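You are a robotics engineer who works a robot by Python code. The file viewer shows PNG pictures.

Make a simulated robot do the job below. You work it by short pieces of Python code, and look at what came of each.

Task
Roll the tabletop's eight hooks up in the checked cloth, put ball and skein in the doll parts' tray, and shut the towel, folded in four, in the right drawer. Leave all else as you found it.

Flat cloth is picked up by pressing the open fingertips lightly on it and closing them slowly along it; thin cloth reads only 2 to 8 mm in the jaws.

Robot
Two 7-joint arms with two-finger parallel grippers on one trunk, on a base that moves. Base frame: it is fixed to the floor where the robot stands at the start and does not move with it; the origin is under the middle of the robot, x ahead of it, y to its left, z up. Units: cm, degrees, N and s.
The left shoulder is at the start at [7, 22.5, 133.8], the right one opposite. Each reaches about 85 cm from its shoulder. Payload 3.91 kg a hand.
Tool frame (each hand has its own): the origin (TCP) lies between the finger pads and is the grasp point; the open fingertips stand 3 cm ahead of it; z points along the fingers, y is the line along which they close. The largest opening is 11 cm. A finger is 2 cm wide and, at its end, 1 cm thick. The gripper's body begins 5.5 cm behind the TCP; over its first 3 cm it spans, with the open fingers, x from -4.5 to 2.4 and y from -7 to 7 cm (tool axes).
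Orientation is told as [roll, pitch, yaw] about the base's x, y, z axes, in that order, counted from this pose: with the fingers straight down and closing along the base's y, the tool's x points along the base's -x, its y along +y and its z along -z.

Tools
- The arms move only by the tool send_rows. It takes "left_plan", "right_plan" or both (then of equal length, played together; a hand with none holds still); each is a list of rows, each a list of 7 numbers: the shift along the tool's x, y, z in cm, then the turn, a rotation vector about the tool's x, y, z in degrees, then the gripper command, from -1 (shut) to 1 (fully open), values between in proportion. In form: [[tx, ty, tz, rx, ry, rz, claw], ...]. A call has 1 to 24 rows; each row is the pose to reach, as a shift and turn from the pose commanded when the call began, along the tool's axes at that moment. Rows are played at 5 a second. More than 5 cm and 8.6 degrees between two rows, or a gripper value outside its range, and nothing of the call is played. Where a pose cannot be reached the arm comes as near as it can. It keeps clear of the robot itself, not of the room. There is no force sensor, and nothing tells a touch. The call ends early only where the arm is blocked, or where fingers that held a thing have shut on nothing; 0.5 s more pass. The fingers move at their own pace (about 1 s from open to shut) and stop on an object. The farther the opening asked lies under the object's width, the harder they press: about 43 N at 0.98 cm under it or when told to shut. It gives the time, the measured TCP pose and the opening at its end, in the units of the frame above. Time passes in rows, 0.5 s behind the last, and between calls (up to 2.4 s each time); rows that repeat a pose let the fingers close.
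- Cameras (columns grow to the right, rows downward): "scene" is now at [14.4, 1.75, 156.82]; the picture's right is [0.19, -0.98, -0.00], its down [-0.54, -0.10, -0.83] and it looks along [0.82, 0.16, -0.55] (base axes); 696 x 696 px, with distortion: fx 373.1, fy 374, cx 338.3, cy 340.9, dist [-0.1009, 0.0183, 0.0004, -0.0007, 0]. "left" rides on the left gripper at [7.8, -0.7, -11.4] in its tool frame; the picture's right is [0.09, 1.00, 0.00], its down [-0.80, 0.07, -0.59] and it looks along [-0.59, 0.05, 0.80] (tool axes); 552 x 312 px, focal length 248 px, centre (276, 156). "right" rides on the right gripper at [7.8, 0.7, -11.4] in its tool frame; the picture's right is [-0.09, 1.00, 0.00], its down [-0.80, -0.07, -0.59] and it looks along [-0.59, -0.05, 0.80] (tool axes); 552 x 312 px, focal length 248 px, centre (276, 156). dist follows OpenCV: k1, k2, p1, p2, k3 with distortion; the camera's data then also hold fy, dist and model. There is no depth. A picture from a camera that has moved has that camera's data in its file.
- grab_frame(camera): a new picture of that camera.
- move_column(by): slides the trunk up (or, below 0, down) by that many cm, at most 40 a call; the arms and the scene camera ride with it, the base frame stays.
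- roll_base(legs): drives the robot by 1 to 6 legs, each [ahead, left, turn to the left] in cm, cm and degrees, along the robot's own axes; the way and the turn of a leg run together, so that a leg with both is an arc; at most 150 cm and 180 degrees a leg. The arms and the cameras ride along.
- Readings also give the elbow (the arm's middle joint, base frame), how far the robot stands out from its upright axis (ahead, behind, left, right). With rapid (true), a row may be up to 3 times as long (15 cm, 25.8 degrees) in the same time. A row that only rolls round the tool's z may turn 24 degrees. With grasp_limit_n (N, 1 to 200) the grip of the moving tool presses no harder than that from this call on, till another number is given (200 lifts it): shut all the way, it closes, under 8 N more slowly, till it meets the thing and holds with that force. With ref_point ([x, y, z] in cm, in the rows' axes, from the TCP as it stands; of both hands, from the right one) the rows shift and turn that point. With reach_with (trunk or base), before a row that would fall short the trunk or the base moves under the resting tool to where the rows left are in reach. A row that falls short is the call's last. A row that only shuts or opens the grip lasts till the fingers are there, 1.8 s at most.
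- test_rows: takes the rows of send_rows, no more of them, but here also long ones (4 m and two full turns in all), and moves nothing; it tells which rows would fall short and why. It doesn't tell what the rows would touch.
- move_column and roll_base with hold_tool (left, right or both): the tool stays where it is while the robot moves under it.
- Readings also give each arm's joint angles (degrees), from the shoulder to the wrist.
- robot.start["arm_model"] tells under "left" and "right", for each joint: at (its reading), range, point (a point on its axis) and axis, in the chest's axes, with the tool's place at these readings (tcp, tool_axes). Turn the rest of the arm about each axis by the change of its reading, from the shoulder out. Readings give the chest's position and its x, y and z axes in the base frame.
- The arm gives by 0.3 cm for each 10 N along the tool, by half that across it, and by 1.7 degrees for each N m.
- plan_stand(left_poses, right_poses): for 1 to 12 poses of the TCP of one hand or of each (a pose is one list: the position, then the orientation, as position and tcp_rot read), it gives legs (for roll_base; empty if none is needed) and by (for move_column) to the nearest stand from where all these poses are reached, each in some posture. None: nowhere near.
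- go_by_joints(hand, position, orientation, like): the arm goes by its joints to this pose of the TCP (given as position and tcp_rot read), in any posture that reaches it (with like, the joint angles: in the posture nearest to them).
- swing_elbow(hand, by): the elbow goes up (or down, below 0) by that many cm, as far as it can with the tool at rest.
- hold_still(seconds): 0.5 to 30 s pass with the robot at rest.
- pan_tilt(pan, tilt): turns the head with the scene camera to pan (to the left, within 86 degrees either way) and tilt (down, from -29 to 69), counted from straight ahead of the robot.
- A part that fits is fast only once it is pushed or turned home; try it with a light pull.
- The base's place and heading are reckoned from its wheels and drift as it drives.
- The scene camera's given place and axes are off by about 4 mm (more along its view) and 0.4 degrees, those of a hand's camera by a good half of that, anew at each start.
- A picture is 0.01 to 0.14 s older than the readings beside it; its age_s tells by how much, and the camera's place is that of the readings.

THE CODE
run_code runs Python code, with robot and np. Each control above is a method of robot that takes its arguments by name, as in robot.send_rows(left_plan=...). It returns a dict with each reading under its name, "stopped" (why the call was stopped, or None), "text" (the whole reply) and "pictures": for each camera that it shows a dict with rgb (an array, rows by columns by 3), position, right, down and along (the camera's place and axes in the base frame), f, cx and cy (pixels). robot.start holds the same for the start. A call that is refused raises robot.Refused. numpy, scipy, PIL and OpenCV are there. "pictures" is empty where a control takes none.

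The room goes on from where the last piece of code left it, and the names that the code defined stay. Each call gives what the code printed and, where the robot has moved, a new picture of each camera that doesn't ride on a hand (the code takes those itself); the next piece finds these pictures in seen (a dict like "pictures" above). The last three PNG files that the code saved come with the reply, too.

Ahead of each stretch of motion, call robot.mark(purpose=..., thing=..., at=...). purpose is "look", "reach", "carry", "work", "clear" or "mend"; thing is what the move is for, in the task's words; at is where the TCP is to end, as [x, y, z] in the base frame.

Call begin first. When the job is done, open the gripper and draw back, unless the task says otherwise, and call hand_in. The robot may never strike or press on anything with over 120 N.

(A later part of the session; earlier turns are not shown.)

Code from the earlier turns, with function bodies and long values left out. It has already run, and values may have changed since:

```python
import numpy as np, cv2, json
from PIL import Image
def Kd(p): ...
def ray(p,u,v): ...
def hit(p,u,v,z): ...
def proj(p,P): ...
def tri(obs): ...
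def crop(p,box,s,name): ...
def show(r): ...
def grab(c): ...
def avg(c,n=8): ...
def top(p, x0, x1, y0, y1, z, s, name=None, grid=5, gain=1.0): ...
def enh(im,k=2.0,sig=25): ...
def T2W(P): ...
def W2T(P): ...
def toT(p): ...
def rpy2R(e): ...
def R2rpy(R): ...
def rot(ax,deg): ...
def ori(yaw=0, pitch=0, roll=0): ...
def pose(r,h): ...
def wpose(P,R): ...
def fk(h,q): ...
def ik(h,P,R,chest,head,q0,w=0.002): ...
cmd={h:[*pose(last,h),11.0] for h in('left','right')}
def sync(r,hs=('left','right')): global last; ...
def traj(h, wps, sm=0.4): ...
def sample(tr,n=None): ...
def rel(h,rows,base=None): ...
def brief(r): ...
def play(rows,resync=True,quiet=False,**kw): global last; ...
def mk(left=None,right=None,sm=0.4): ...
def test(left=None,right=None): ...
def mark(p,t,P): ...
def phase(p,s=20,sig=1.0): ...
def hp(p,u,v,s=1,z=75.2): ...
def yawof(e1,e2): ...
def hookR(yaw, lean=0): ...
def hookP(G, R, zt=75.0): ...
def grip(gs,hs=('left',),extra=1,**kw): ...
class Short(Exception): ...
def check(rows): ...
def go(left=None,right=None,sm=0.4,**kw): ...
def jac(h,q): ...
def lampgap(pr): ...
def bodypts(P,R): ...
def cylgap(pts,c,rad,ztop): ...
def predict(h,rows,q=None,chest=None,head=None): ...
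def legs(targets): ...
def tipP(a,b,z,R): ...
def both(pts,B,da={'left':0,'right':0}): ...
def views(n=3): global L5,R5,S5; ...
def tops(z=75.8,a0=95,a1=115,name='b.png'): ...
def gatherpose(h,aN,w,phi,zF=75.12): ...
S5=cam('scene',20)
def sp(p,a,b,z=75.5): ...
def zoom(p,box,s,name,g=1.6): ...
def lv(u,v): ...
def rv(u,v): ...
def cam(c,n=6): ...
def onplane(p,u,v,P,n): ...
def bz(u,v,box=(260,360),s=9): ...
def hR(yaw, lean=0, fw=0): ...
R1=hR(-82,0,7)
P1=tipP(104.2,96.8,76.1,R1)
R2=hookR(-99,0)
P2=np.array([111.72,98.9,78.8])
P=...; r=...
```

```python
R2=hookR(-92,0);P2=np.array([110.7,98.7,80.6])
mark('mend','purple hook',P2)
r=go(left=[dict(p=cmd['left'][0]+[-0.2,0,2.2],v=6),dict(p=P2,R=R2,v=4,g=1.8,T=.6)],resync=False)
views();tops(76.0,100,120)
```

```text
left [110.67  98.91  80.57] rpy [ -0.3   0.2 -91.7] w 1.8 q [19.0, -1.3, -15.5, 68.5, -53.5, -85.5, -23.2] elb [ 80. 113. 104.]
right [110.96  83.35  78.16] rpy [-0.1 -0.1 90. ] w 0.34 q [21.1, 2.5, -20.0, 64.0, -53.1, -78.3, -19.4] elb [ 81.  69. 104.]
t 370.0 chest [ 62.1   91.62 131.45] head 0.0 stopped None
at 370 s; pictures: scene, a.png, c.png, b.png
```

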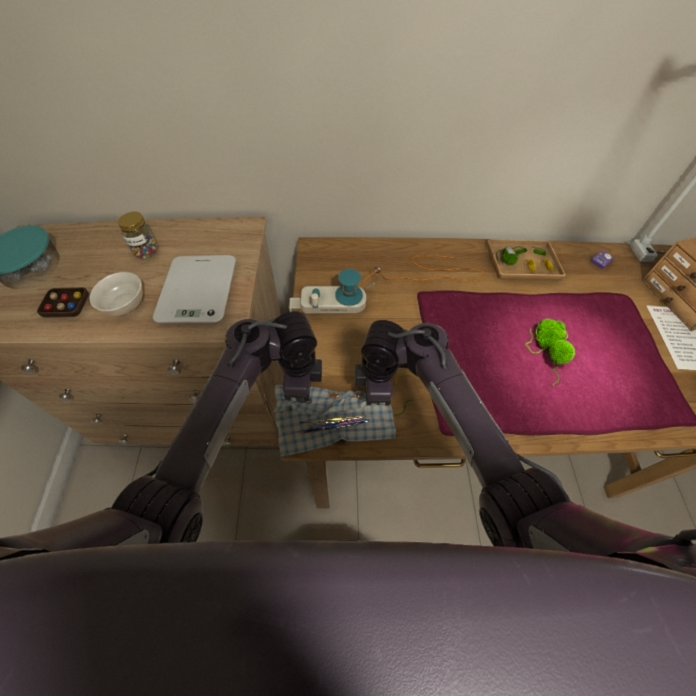

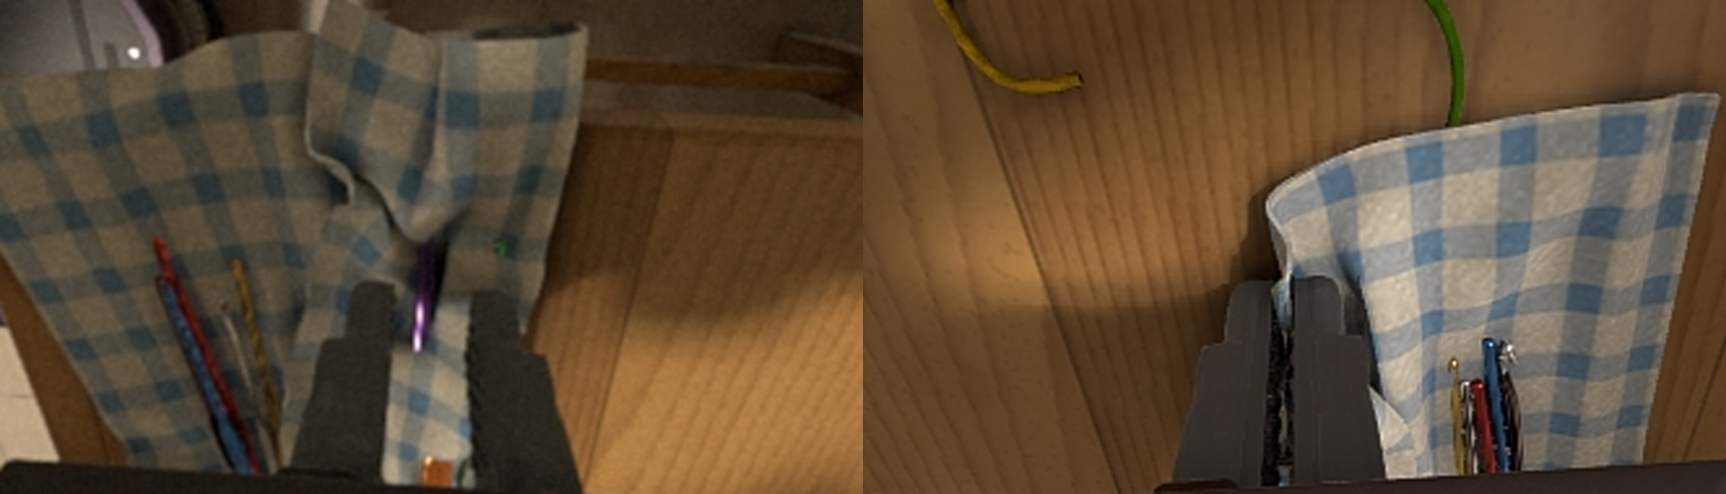

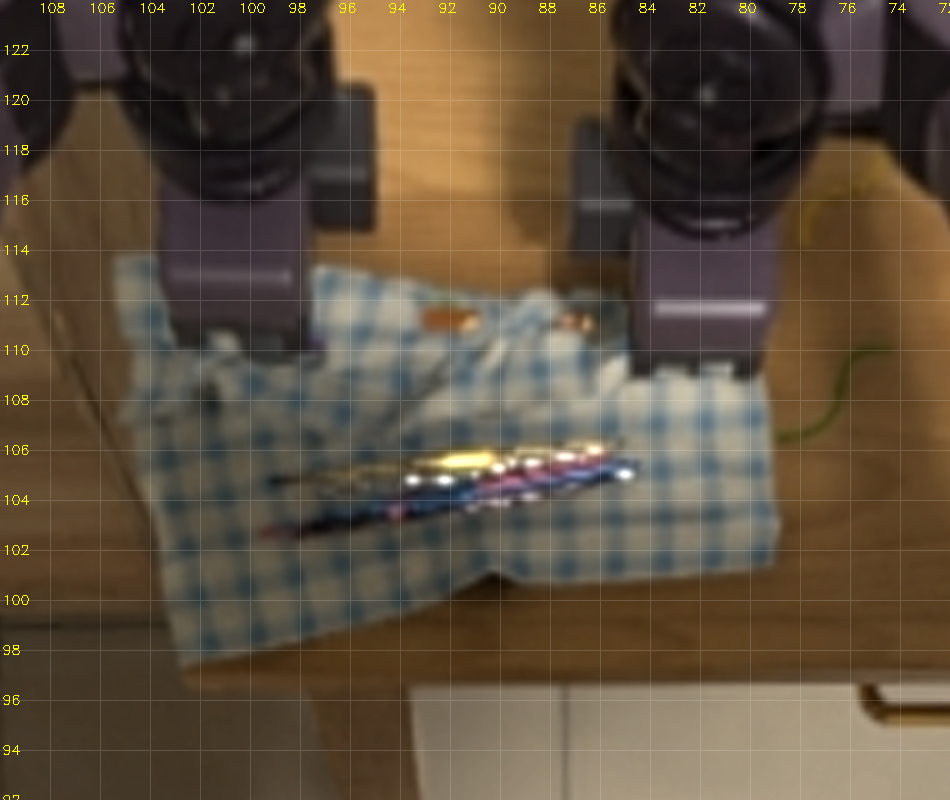

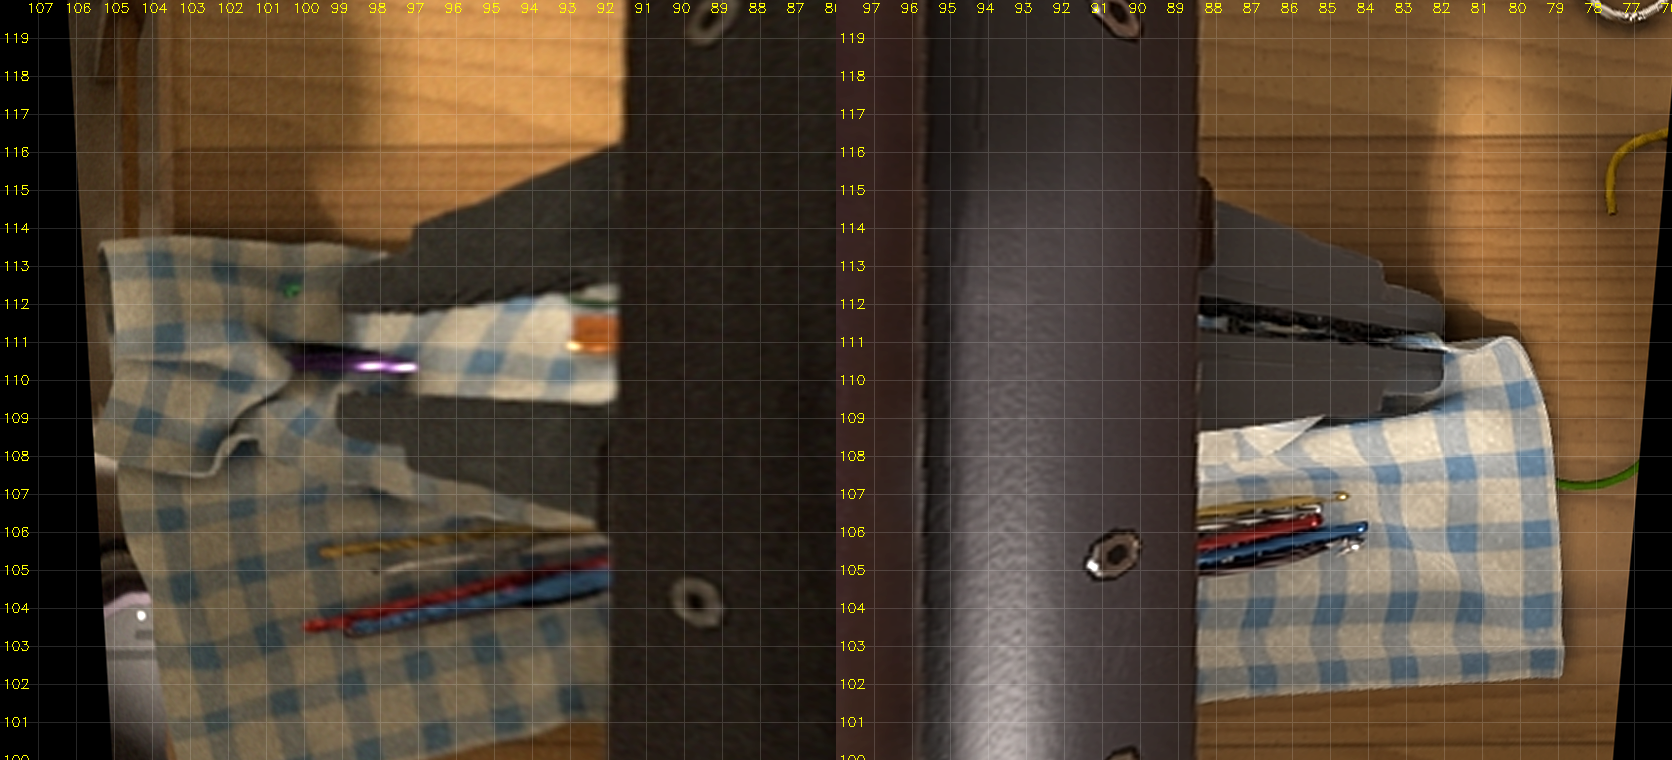

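```python
R2=hookR(-92,0);P2=np.array([112.0,102.9,78.1])
mark('mend','checked cloth',P2)
r=go(left=[dict(p=[111.7,102.5,81.3],R=R2,v=8,g=4.2),dict(p=P2+[0,0,2.2],v=6),dict(p=P2,v=4)],resync=False,quiet=True)
r=grip([3.4,2.6,1.8,1.0,0],extra=3,grasp_limit_n=40)
mark('mend','orange hook',[111.0,85,82])
r=grip([1.0,1.8],hs=('right',),extra=2,quiet=True)
r=go(right=[dict(p=[111.0,83.4,81],v=6),dict(p=[111.0,86.0,82.6],v=6)],resync=False)
views();tops(76.0,100,120)
```

```text
left [111.96 103.14  78.18] rpy [ -0.3   0.1 -91.7] w 0.34 q [20.9, 3.6, -15.5, 63.7, -52.1, -79.0, -26.8] elb [ 81. 115. 104.]
right [110.96  83.36  78.16] rpy [-0.1 -0.1 90. ] w 0.34 q [21.1, 2.5, -20.1, 64.0, -53.1, -78.2, -19.4] elb [ 81.  69. 104.]
t 384.6 chest [ 62.1   91.62 131.45] head 0.0 stopped None
left [111.96 103.14  78.18] rpy [ -0.3   0.  -91.7] w 0.34 q [20.9, 3.5, -15.5, 63.7, -52.1, -79.0, -26.8] elb [ 81. 115. 104.]
right [110.97  86.06  82.69] rpy [ 0.  -0.1 90. ] w 1.83 q [20.2, -4.4, -13.5, 69.1, -58.7, -89.1, -17.2] elb [ 81.  72. 104.]
t 393.3 chest [ 62.1   91.63 131.45] head 0.0 stopped None
at 393 s; pictures: scene, a.png, c.png, b.png
```

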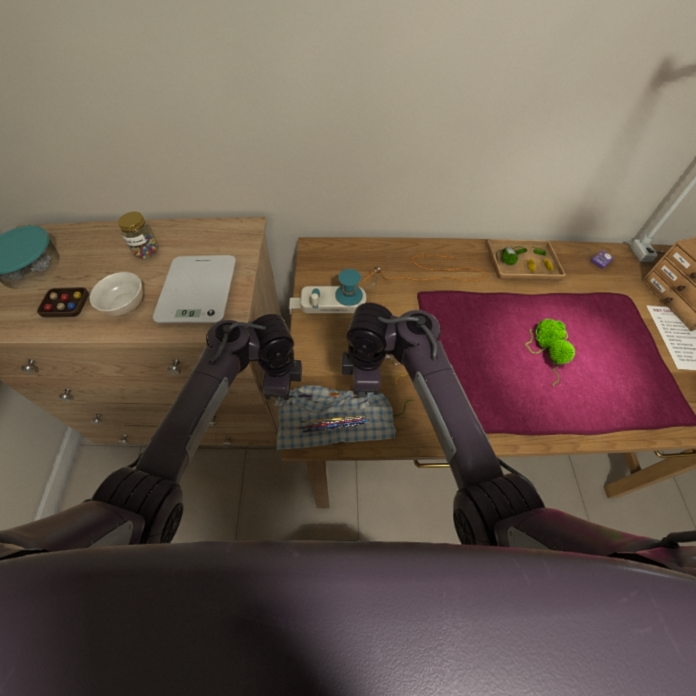

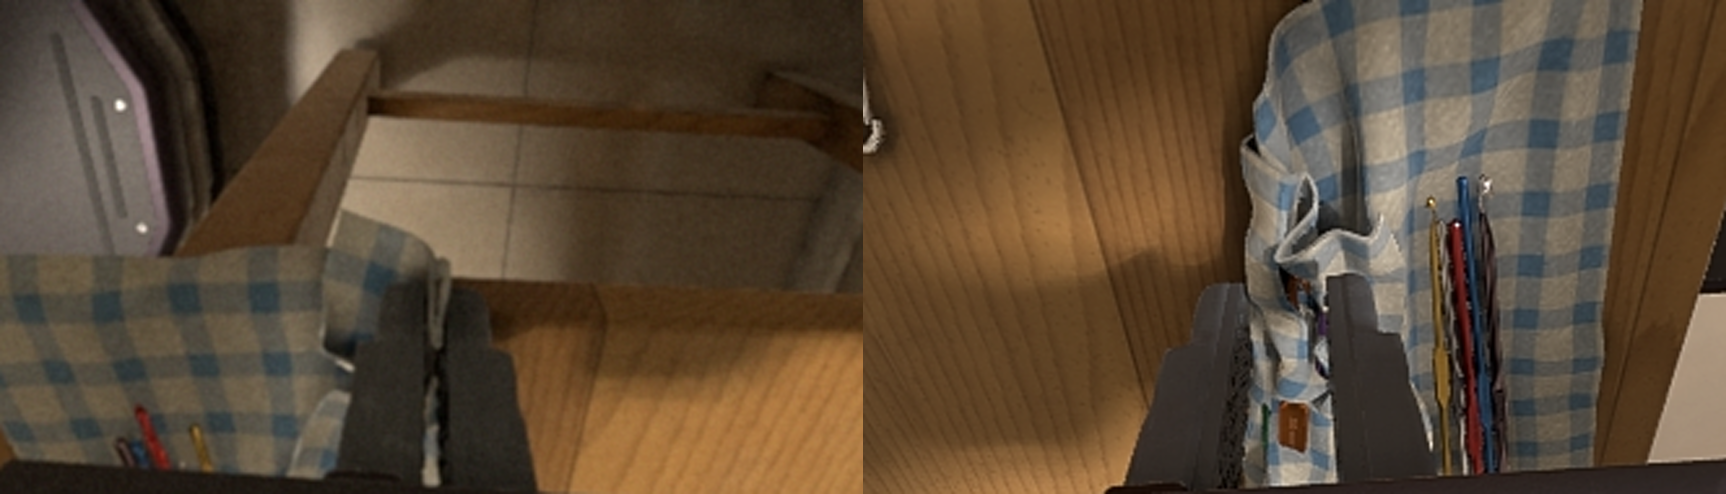

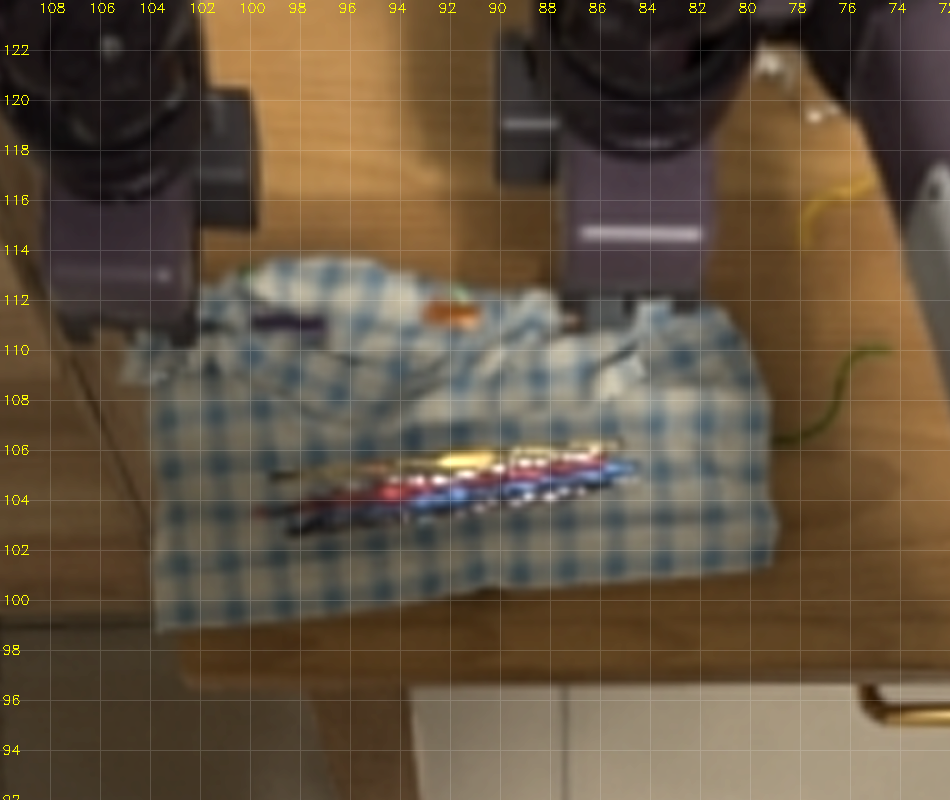

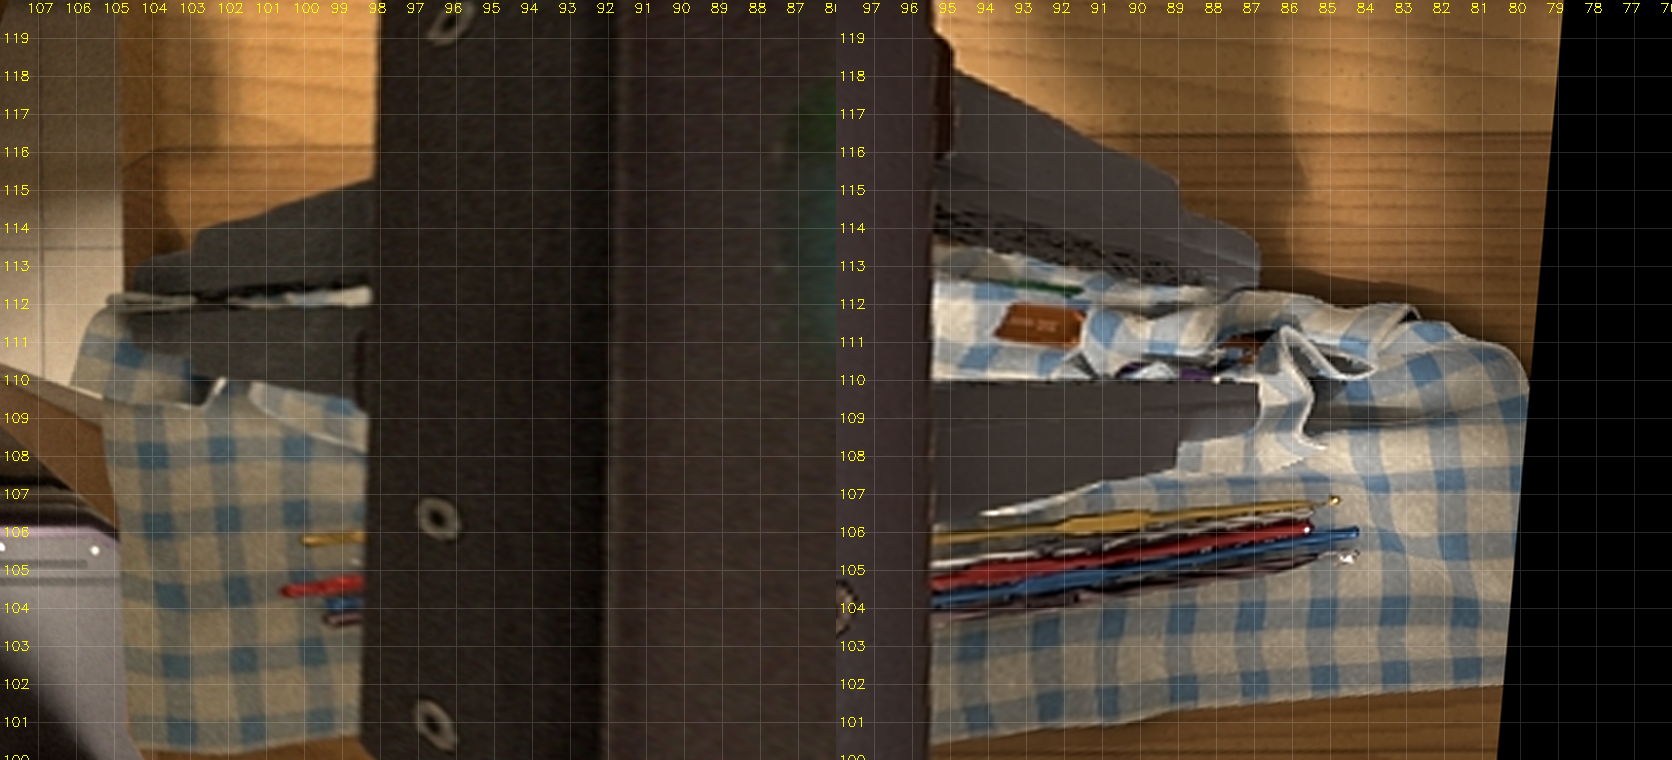

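```python
R5=cam('right',8)
zoom(R5,(230,30,350,190),7,'a.png',1.4);zoom(cam('scene',12),(280,378,390,418),14,'b.png',1.5)
```

```text
at 393 s; pictures: a.png, b.png
```

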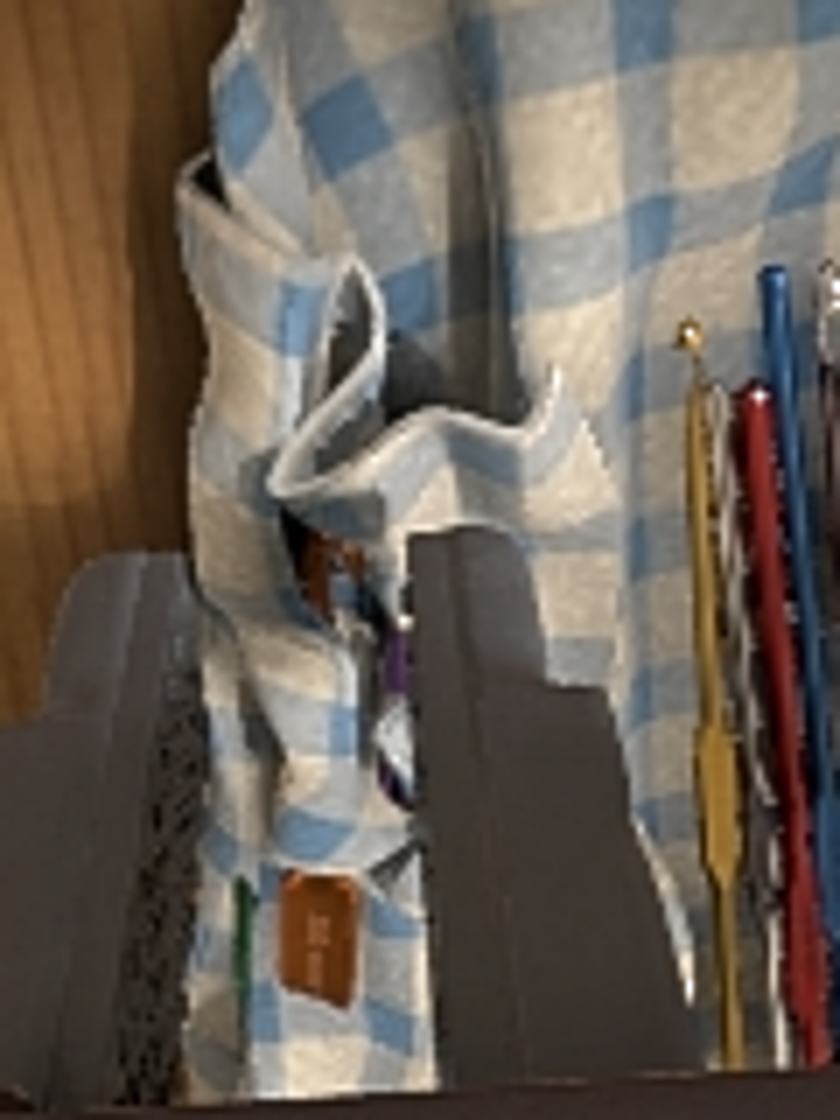

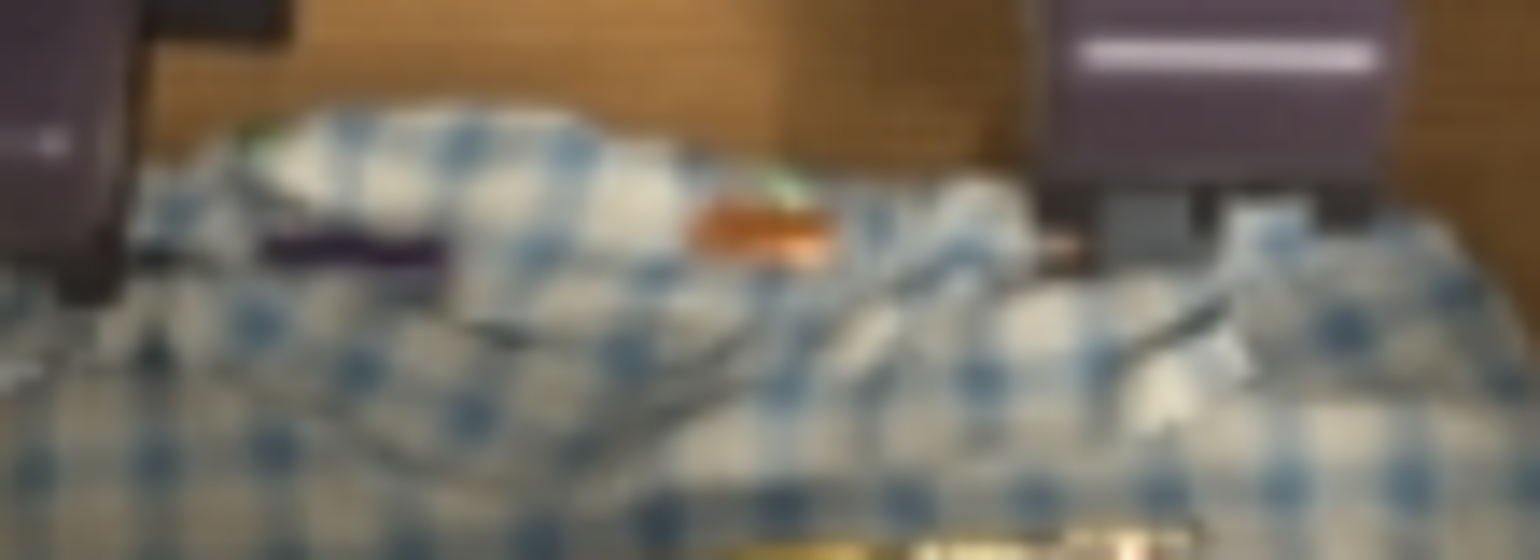

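```python
S5=cam('scene',12)
def zz(u,v,box,s): return (box[0]+(u+.5)/s-.5,box[1]+(v+.5)/s-.5)
for (ru,rv_),(su,sv) in [((555,370),(1248,372)),((615,505),(1150,430)),((440,410),(1215,305)),((350,255),(1290,205)),((318,875),(832,232)),((318,1000),(695,232)),((335,570),(1075,243))]:
    X,e=tri([(R5,*zz(ru,rv_,(230,30),7)),(S5,*zz(su,sv,(280,378),14))]);print(X.round(2),np.round(e,2))
```

```text
[108.34  84.47  77.56] [0.09 0.09]
[107.63  86.05  77.15] [0.18 0.18]
[109.5   84.88  77.42] [0.03 0.03]
[110.52  83.4   78.22] [0.39 0.39]
[111.19  90.89  76.77] [0.13 0.13]
[111.35  93.08  76.53] [0.17 0.17]
[110.79  86.93  76.78] [0.08 0.08]
at 393 s; pictures: none, as the robot has not moved
```

```python
R2=ori(90);P2=np.array([108.7,84.95,79.1])
mark('mend','checked cloth',P2)
r=go(right=[dict(p=P2+[0,0,2.8],R=R2,v=6,g=3.0),dict(p=P2,v=4)],resync=False,quiet=True)
r=grip([2.2,1.4,0.6,0],hs=('right',),extra=3,grasp_limit_n=30)
views();Image.open('a.png').save('b.png')
if 0.05<r['right_width']<0.9:
    P=np.array([109.5,79.9,80.3]);mark('mend','checked cloth',P)
    r=go(right=[dict(p=P2+[0.1,-1,1.0],v=3),dict(p=P,v=3)],resync=False)
views()
```

```text
left [111.95 103.14  78.18] rpy [ -0.3   0.  -91.7] w 0.34 q [20.9, 3.5, -15.5, 63.7, -52.1, -79.0, -26.8] elb [ 81. 115. 104.]
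right [108.65  85.05  79.12] rpy [-0.1 -0.1 90.1] w 0.28 q [17.1, 0.9, -19.5, 69.9, -55.7, -82.1, -16.1] elb [ 79.  69. 103.]
t 402.8 chest [ 62.08  91.62 131.45] head 0.0 stopped None
left [111.91 102.28  78.27] rpy [ -0.2  -1.2 -92.2] w 0.34 q [20.9, 2.8, -15.1, 63.6, -52.6, -78.6, -26.9] elb [ 81. 115. 104.]
right [109.5   80.71  80.4 ] rpy [-0.3 -1.6 90.3] w 0.28 q [15.5, 1.2, -9.6, 72.9, -62.6, -84.1, -18.8] elb [ 79.  69. 103.]
t 405.5 chest [ 62.1   91.62 131.45] head -0.1 stopped None
at 406 s; pictures: scene, b.png, a.png, c.png
```

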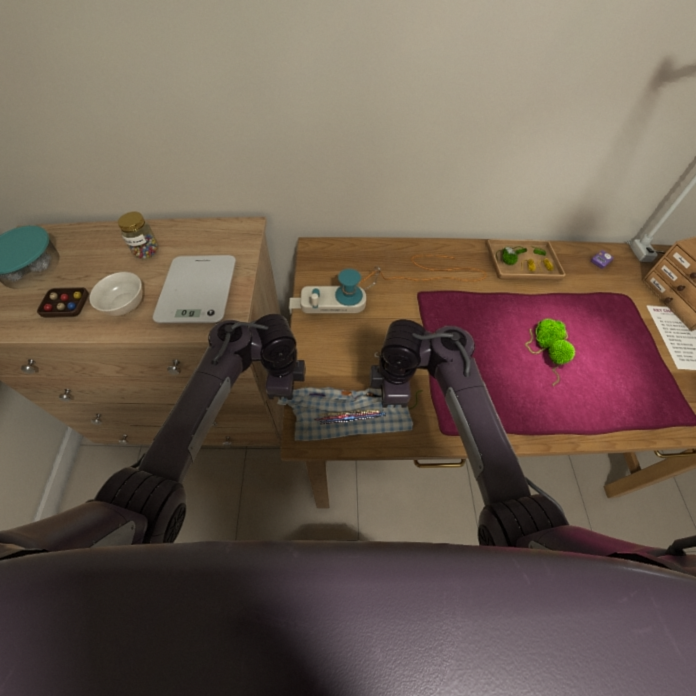

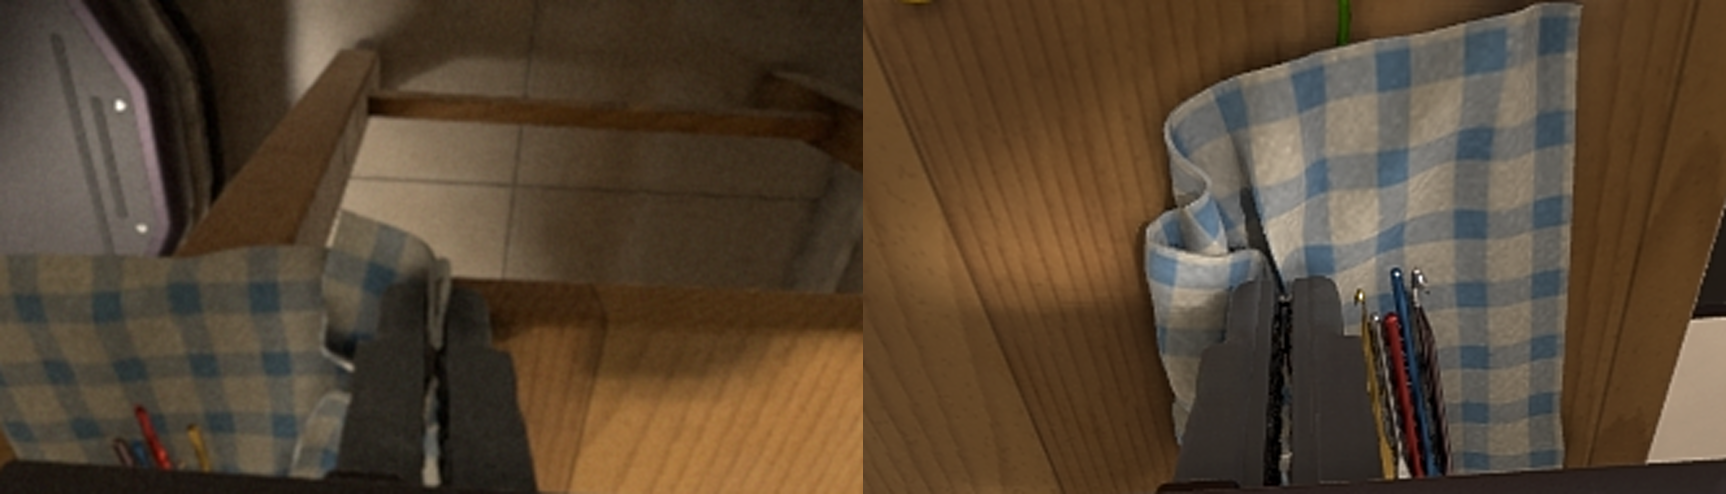

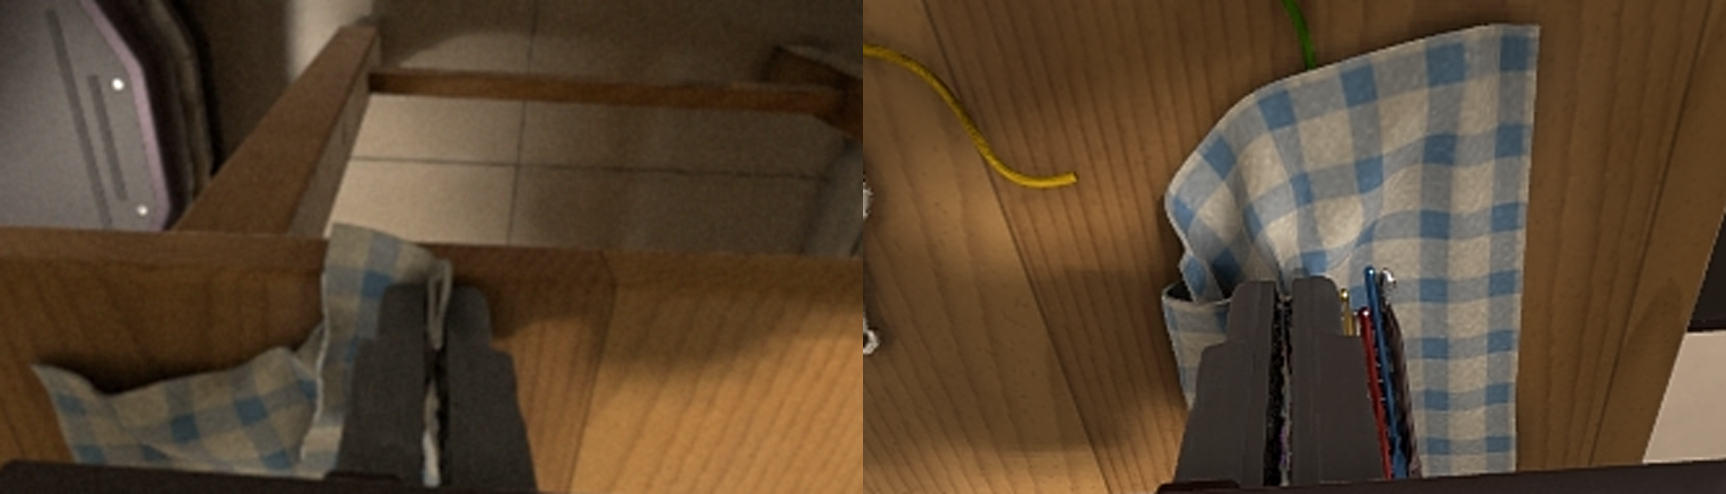

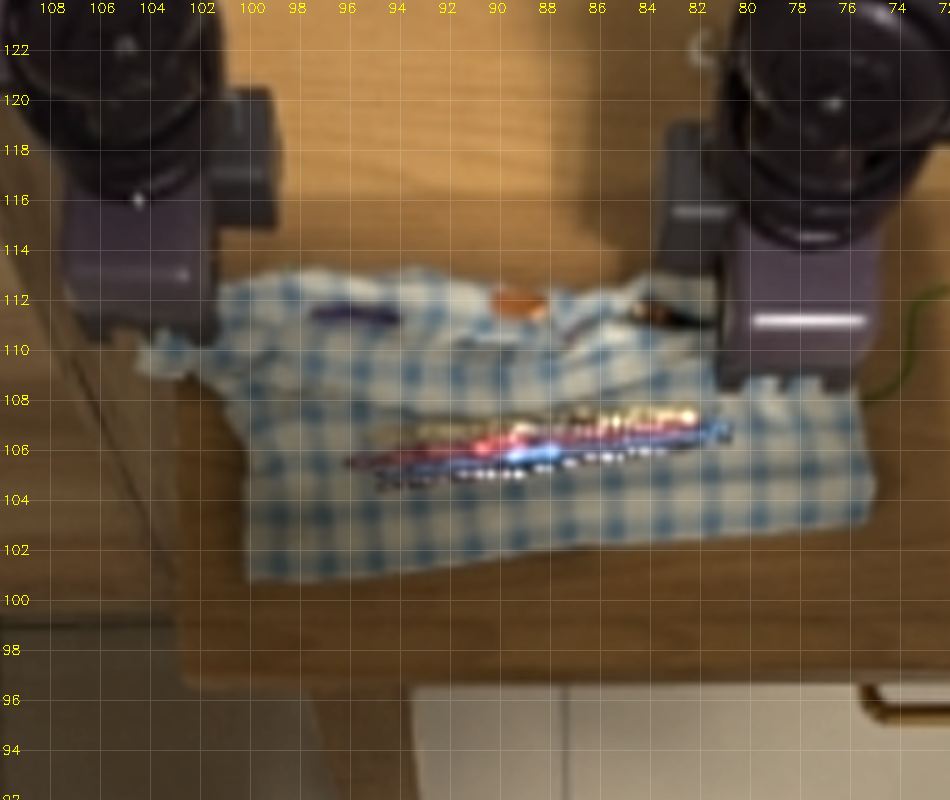

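```python
P=np.array([112.0,83.0,83.0]);mark('mend','checked cloth',P)
r=go(right=[dict(p=[109.5,82.0,80.6],v=3),dict(p=[110.2,82.8,82.3],v=3),dict(p=P,v=3)],resync=False)
views();zoom(cam('scene',12),(275,372,405,432),12,'b.png',1.5)
```

```text
left [111.95 102.98  78.22] rpy [ -0.4   0.  -91.9] w 0.34 q [21.0, 3.3, -15.4, 63.6, -52.3, -79.2, -26.8] elb [ 81. 115. 104.]
right [111.94  83.13  83.  ] rpy [-0.  -0.2 90.1] w 0.28 q [20.6, -3.3, -9.0, 69.2, -61.4, -89.7, -19.0] elb [ 81.  71. 104.]
t 408.4 chest [ 62.11  91.62 131.45] head 0.0 stopped None
at 408 s; pictures: scene, a.png, c.png, b.png
```

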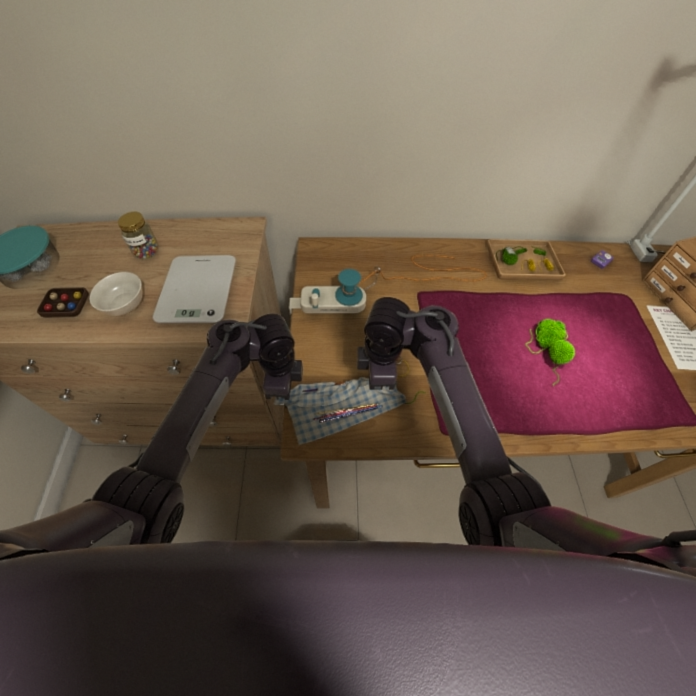

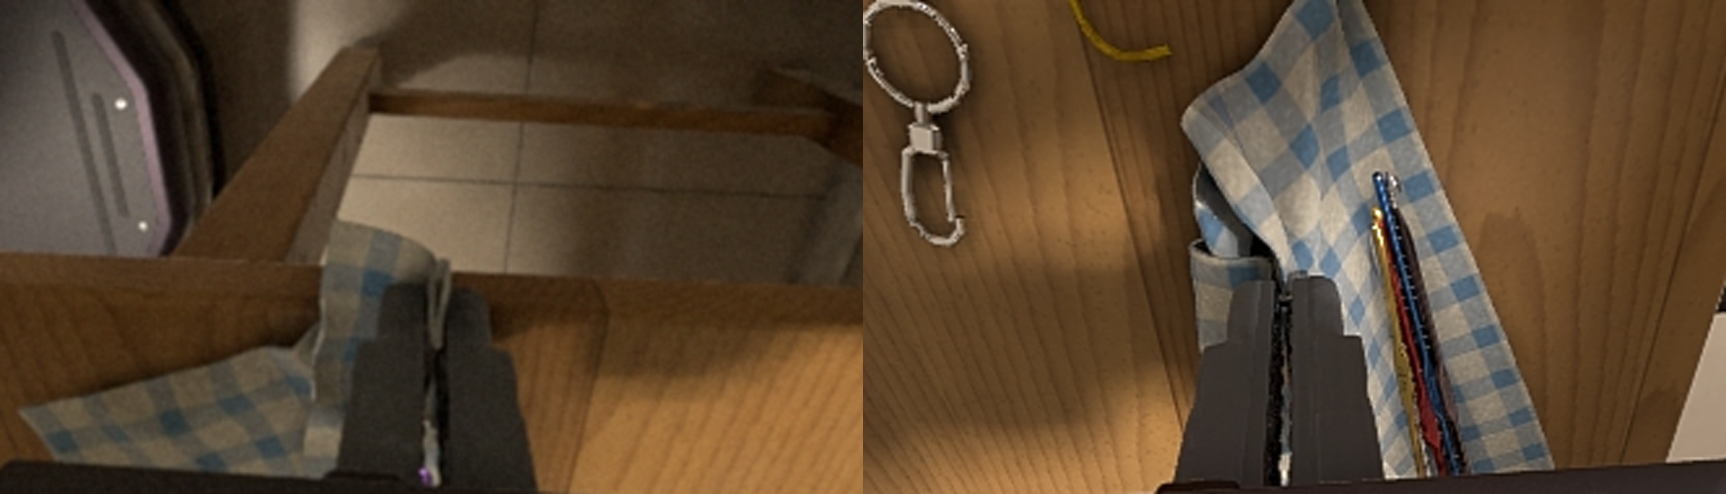

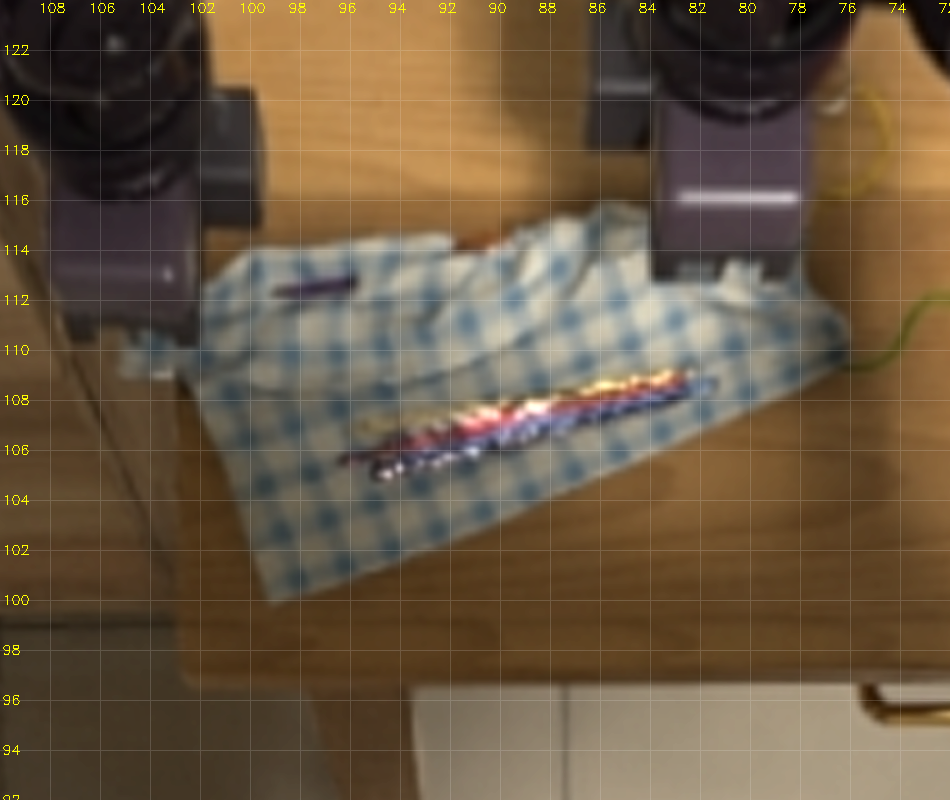

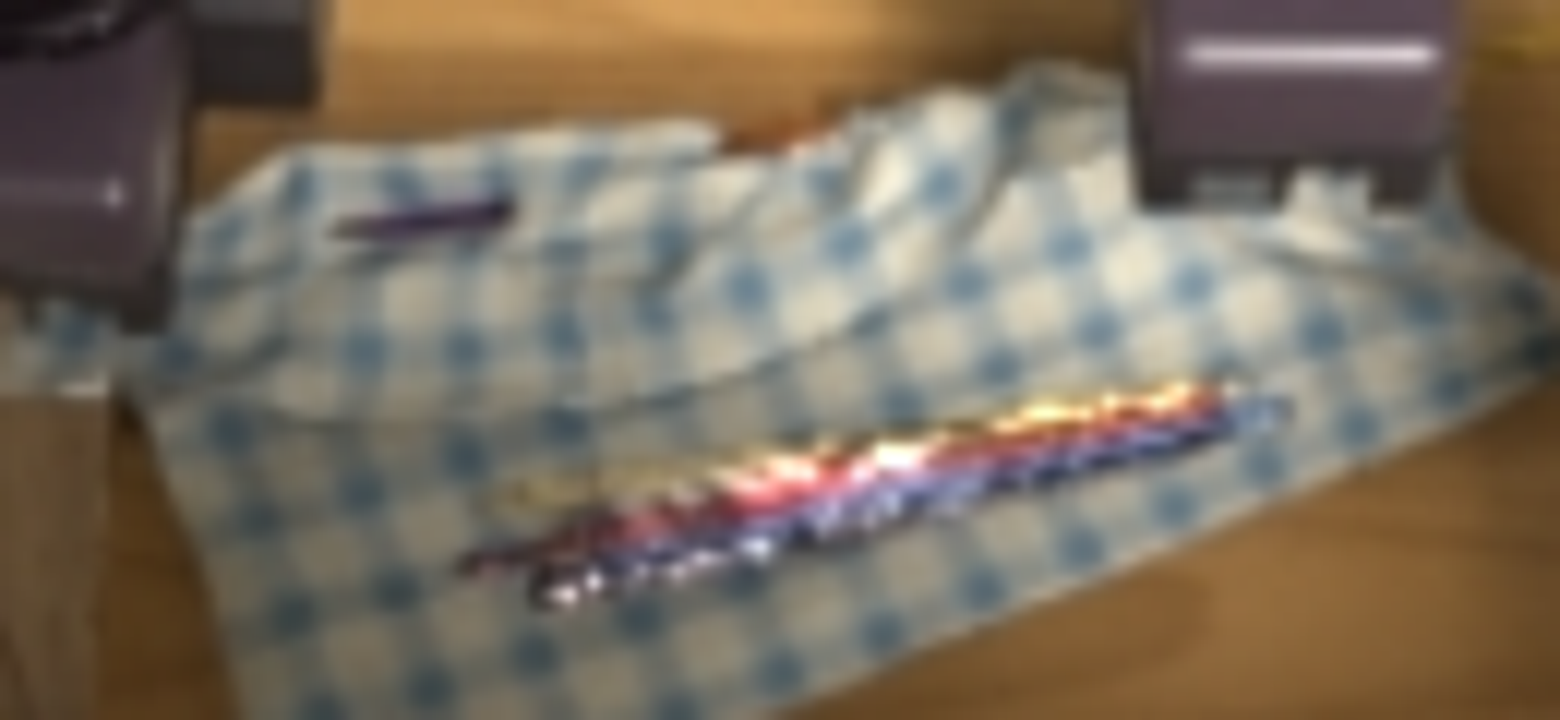

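```python
P=np.array([109.3,84.0,79.1]);mark('mend','checked cloth',P)
r=go(right=[dict(p=[109.8,83.6,80.5],v=3),dict(p=P,v=3)],resync=False,quiet=True)
r=grip([1.0,2.0],hs=('right',),extra=2,quiet=True)
mark('clear','checked cloth',[110.6,85.0,82.8])
r=go(right=[dict(p=P+[0,0,2.8],v=6),dict(p=[110.6,85.0,82.8],v=6,g=2.6)],resync=False)
views();R5=cam('right',8);zoom(R5,(210,10,370,190),6,'a.png',1.4);zoom(cam('scene',12),(275,372,405,432),12,'b.png',1.5)
```

```text
left [111.95 103.1   78.21] rpy [ -0.4   0.2 -91.8] w 0.34 q [21.0, 3.4, -15.5, 63.6, -52.2, -79.2, -26.8] elb [ 81. 115. 104.]
right [110.54  85.08  82.84] rpy [ 0.1 -0.1 90. ] w 2.6 q [18.8, -4.4, -11.4, 71.0, -60.5, -90.3, -17.3] elb [ 80.  72. 104.]
t 414.0 chest [ 62.09  91.61 131.45] head 0.0 stopped None
at 414 s; pictures: scene, c.png, a.png, b.png
```

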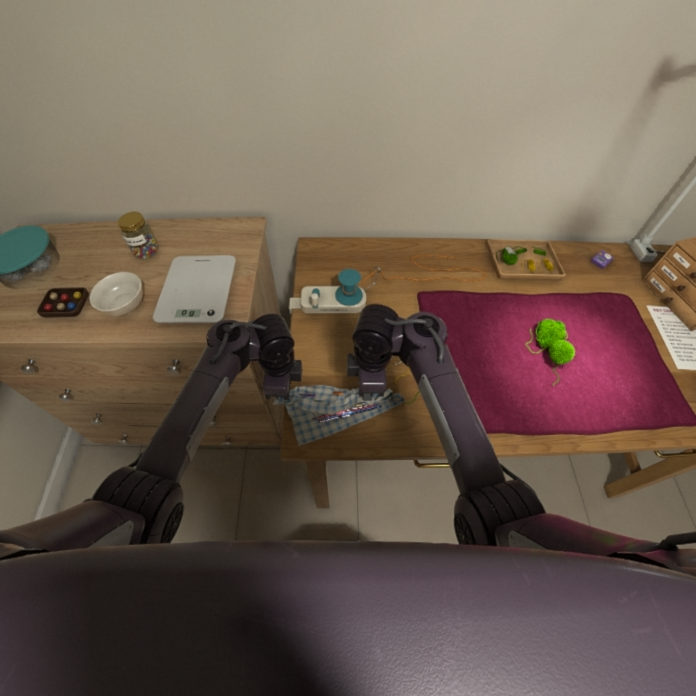

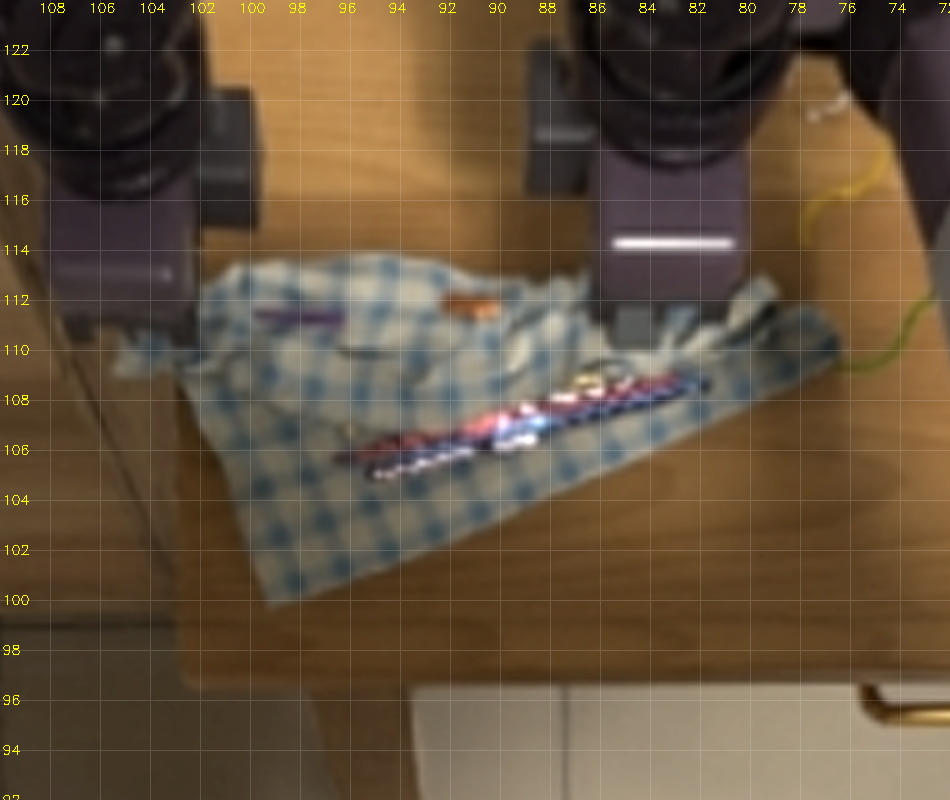

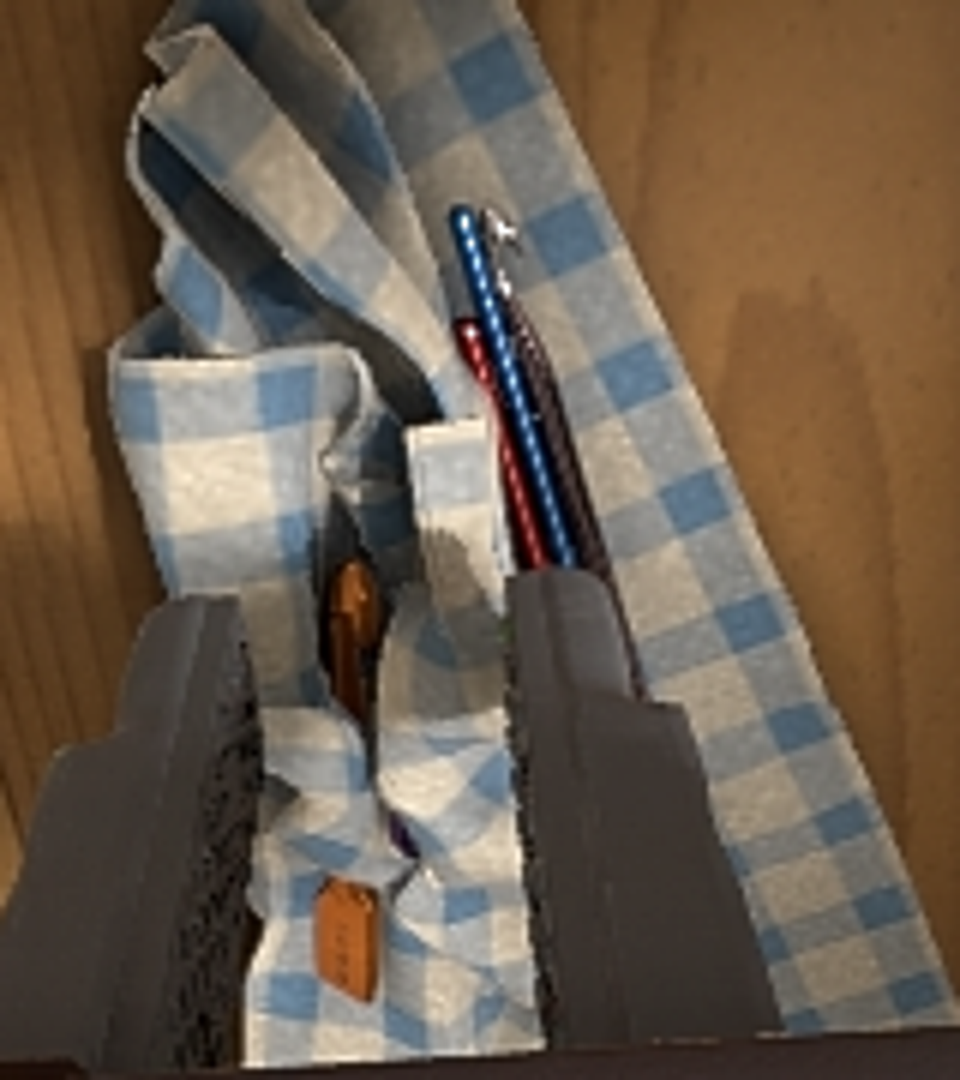

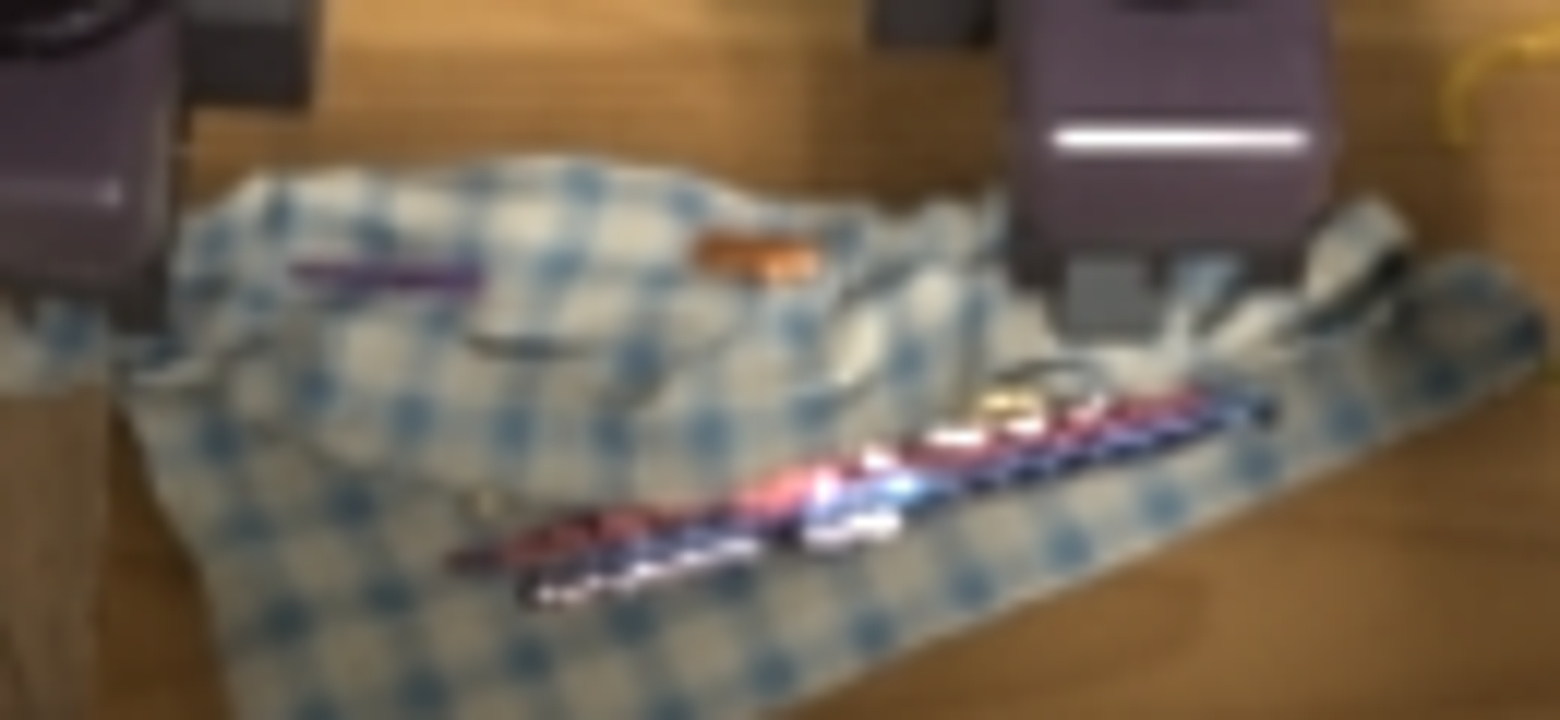

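```python
S5=cam('scene',12)
A,e=tri([(R5,*zz(345,882,(210,10),6)),(S5,*zz(820,260,(275,372),12))]);print(A,e)
B,e=tri([(R5,*zz(348,992,(210,10),6)),(S5,*zz(695,252,(275,372),12))]);print(B,e)
for z in(75.6,76,76.5,77,77.5):
    H=hit(R5,*zz(352,562,(210,10),6),z);print(z,H.round(2),np.linalg.norm(H-A).round(2),hit(R5,*zz(350,700,(210,10),6),z).round(2))
```

```text
[111.41  90.02  76.91] [0.1955285159837578, 0.19552851598378085]
[111.64  92.32  76.71] [0.16411899978433728, 0.164118999784308]
75.6 [111.04  85.79  75.6 ] 4.44 [111.29  87.9   75.6 ]
76 [111.01  85.61  76.  ] 4.52 [111.26  87.68  76.  ]
76.5 [110.97  85.38  76.5 ] 4.68 [111.21  87.39  76.5 ]
77 [110.93  85.16  77.  ] 4.89 [111.17  87.11  77.  ]
77.5 [110.9   84.93  77.5 ] 5.15 [111.13  86.83  77.5 ]
at 414 s; pictures: none, as the robot has not moved
```

```python
R2=ori(85);P2=np.array([111.05,85.9,79.2])
mark('reach','orange hook',P2)
r=go(right=[dict(p=P2+[0,0,2.2],R=R2,v=5,g=1.4),dict(p=P2,v=3)],resync=False)
R5=cam('right',8);zoom(R5,(210,10,370,190),6,'a.png',1.6);zoom(cam('scene',12),(275,372,405,432),12,'b.png',1.5)
```

```text
left [111.94 103.11  78.21] rpy [ -0.4   0.2 -91.8] w 0.34 q [21.0, 3.5, -15.5, 63.6, -52.2, -79.2, -26.8] elb [ 81. 115. 104.]
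right [111.08  85.96  79.27] rpy [ 0.   0.  85.1] w 1.4 q [21.8, -0.5, -20.7, 63.8, -51.2, -81.0, -14.6] elb [ 81.  70. 104.]
t 415.9 chest [ 62.08  91.61 131.45] head 0.0 stopped None
at 416 s; pictures: scene, a.png, b.png
```

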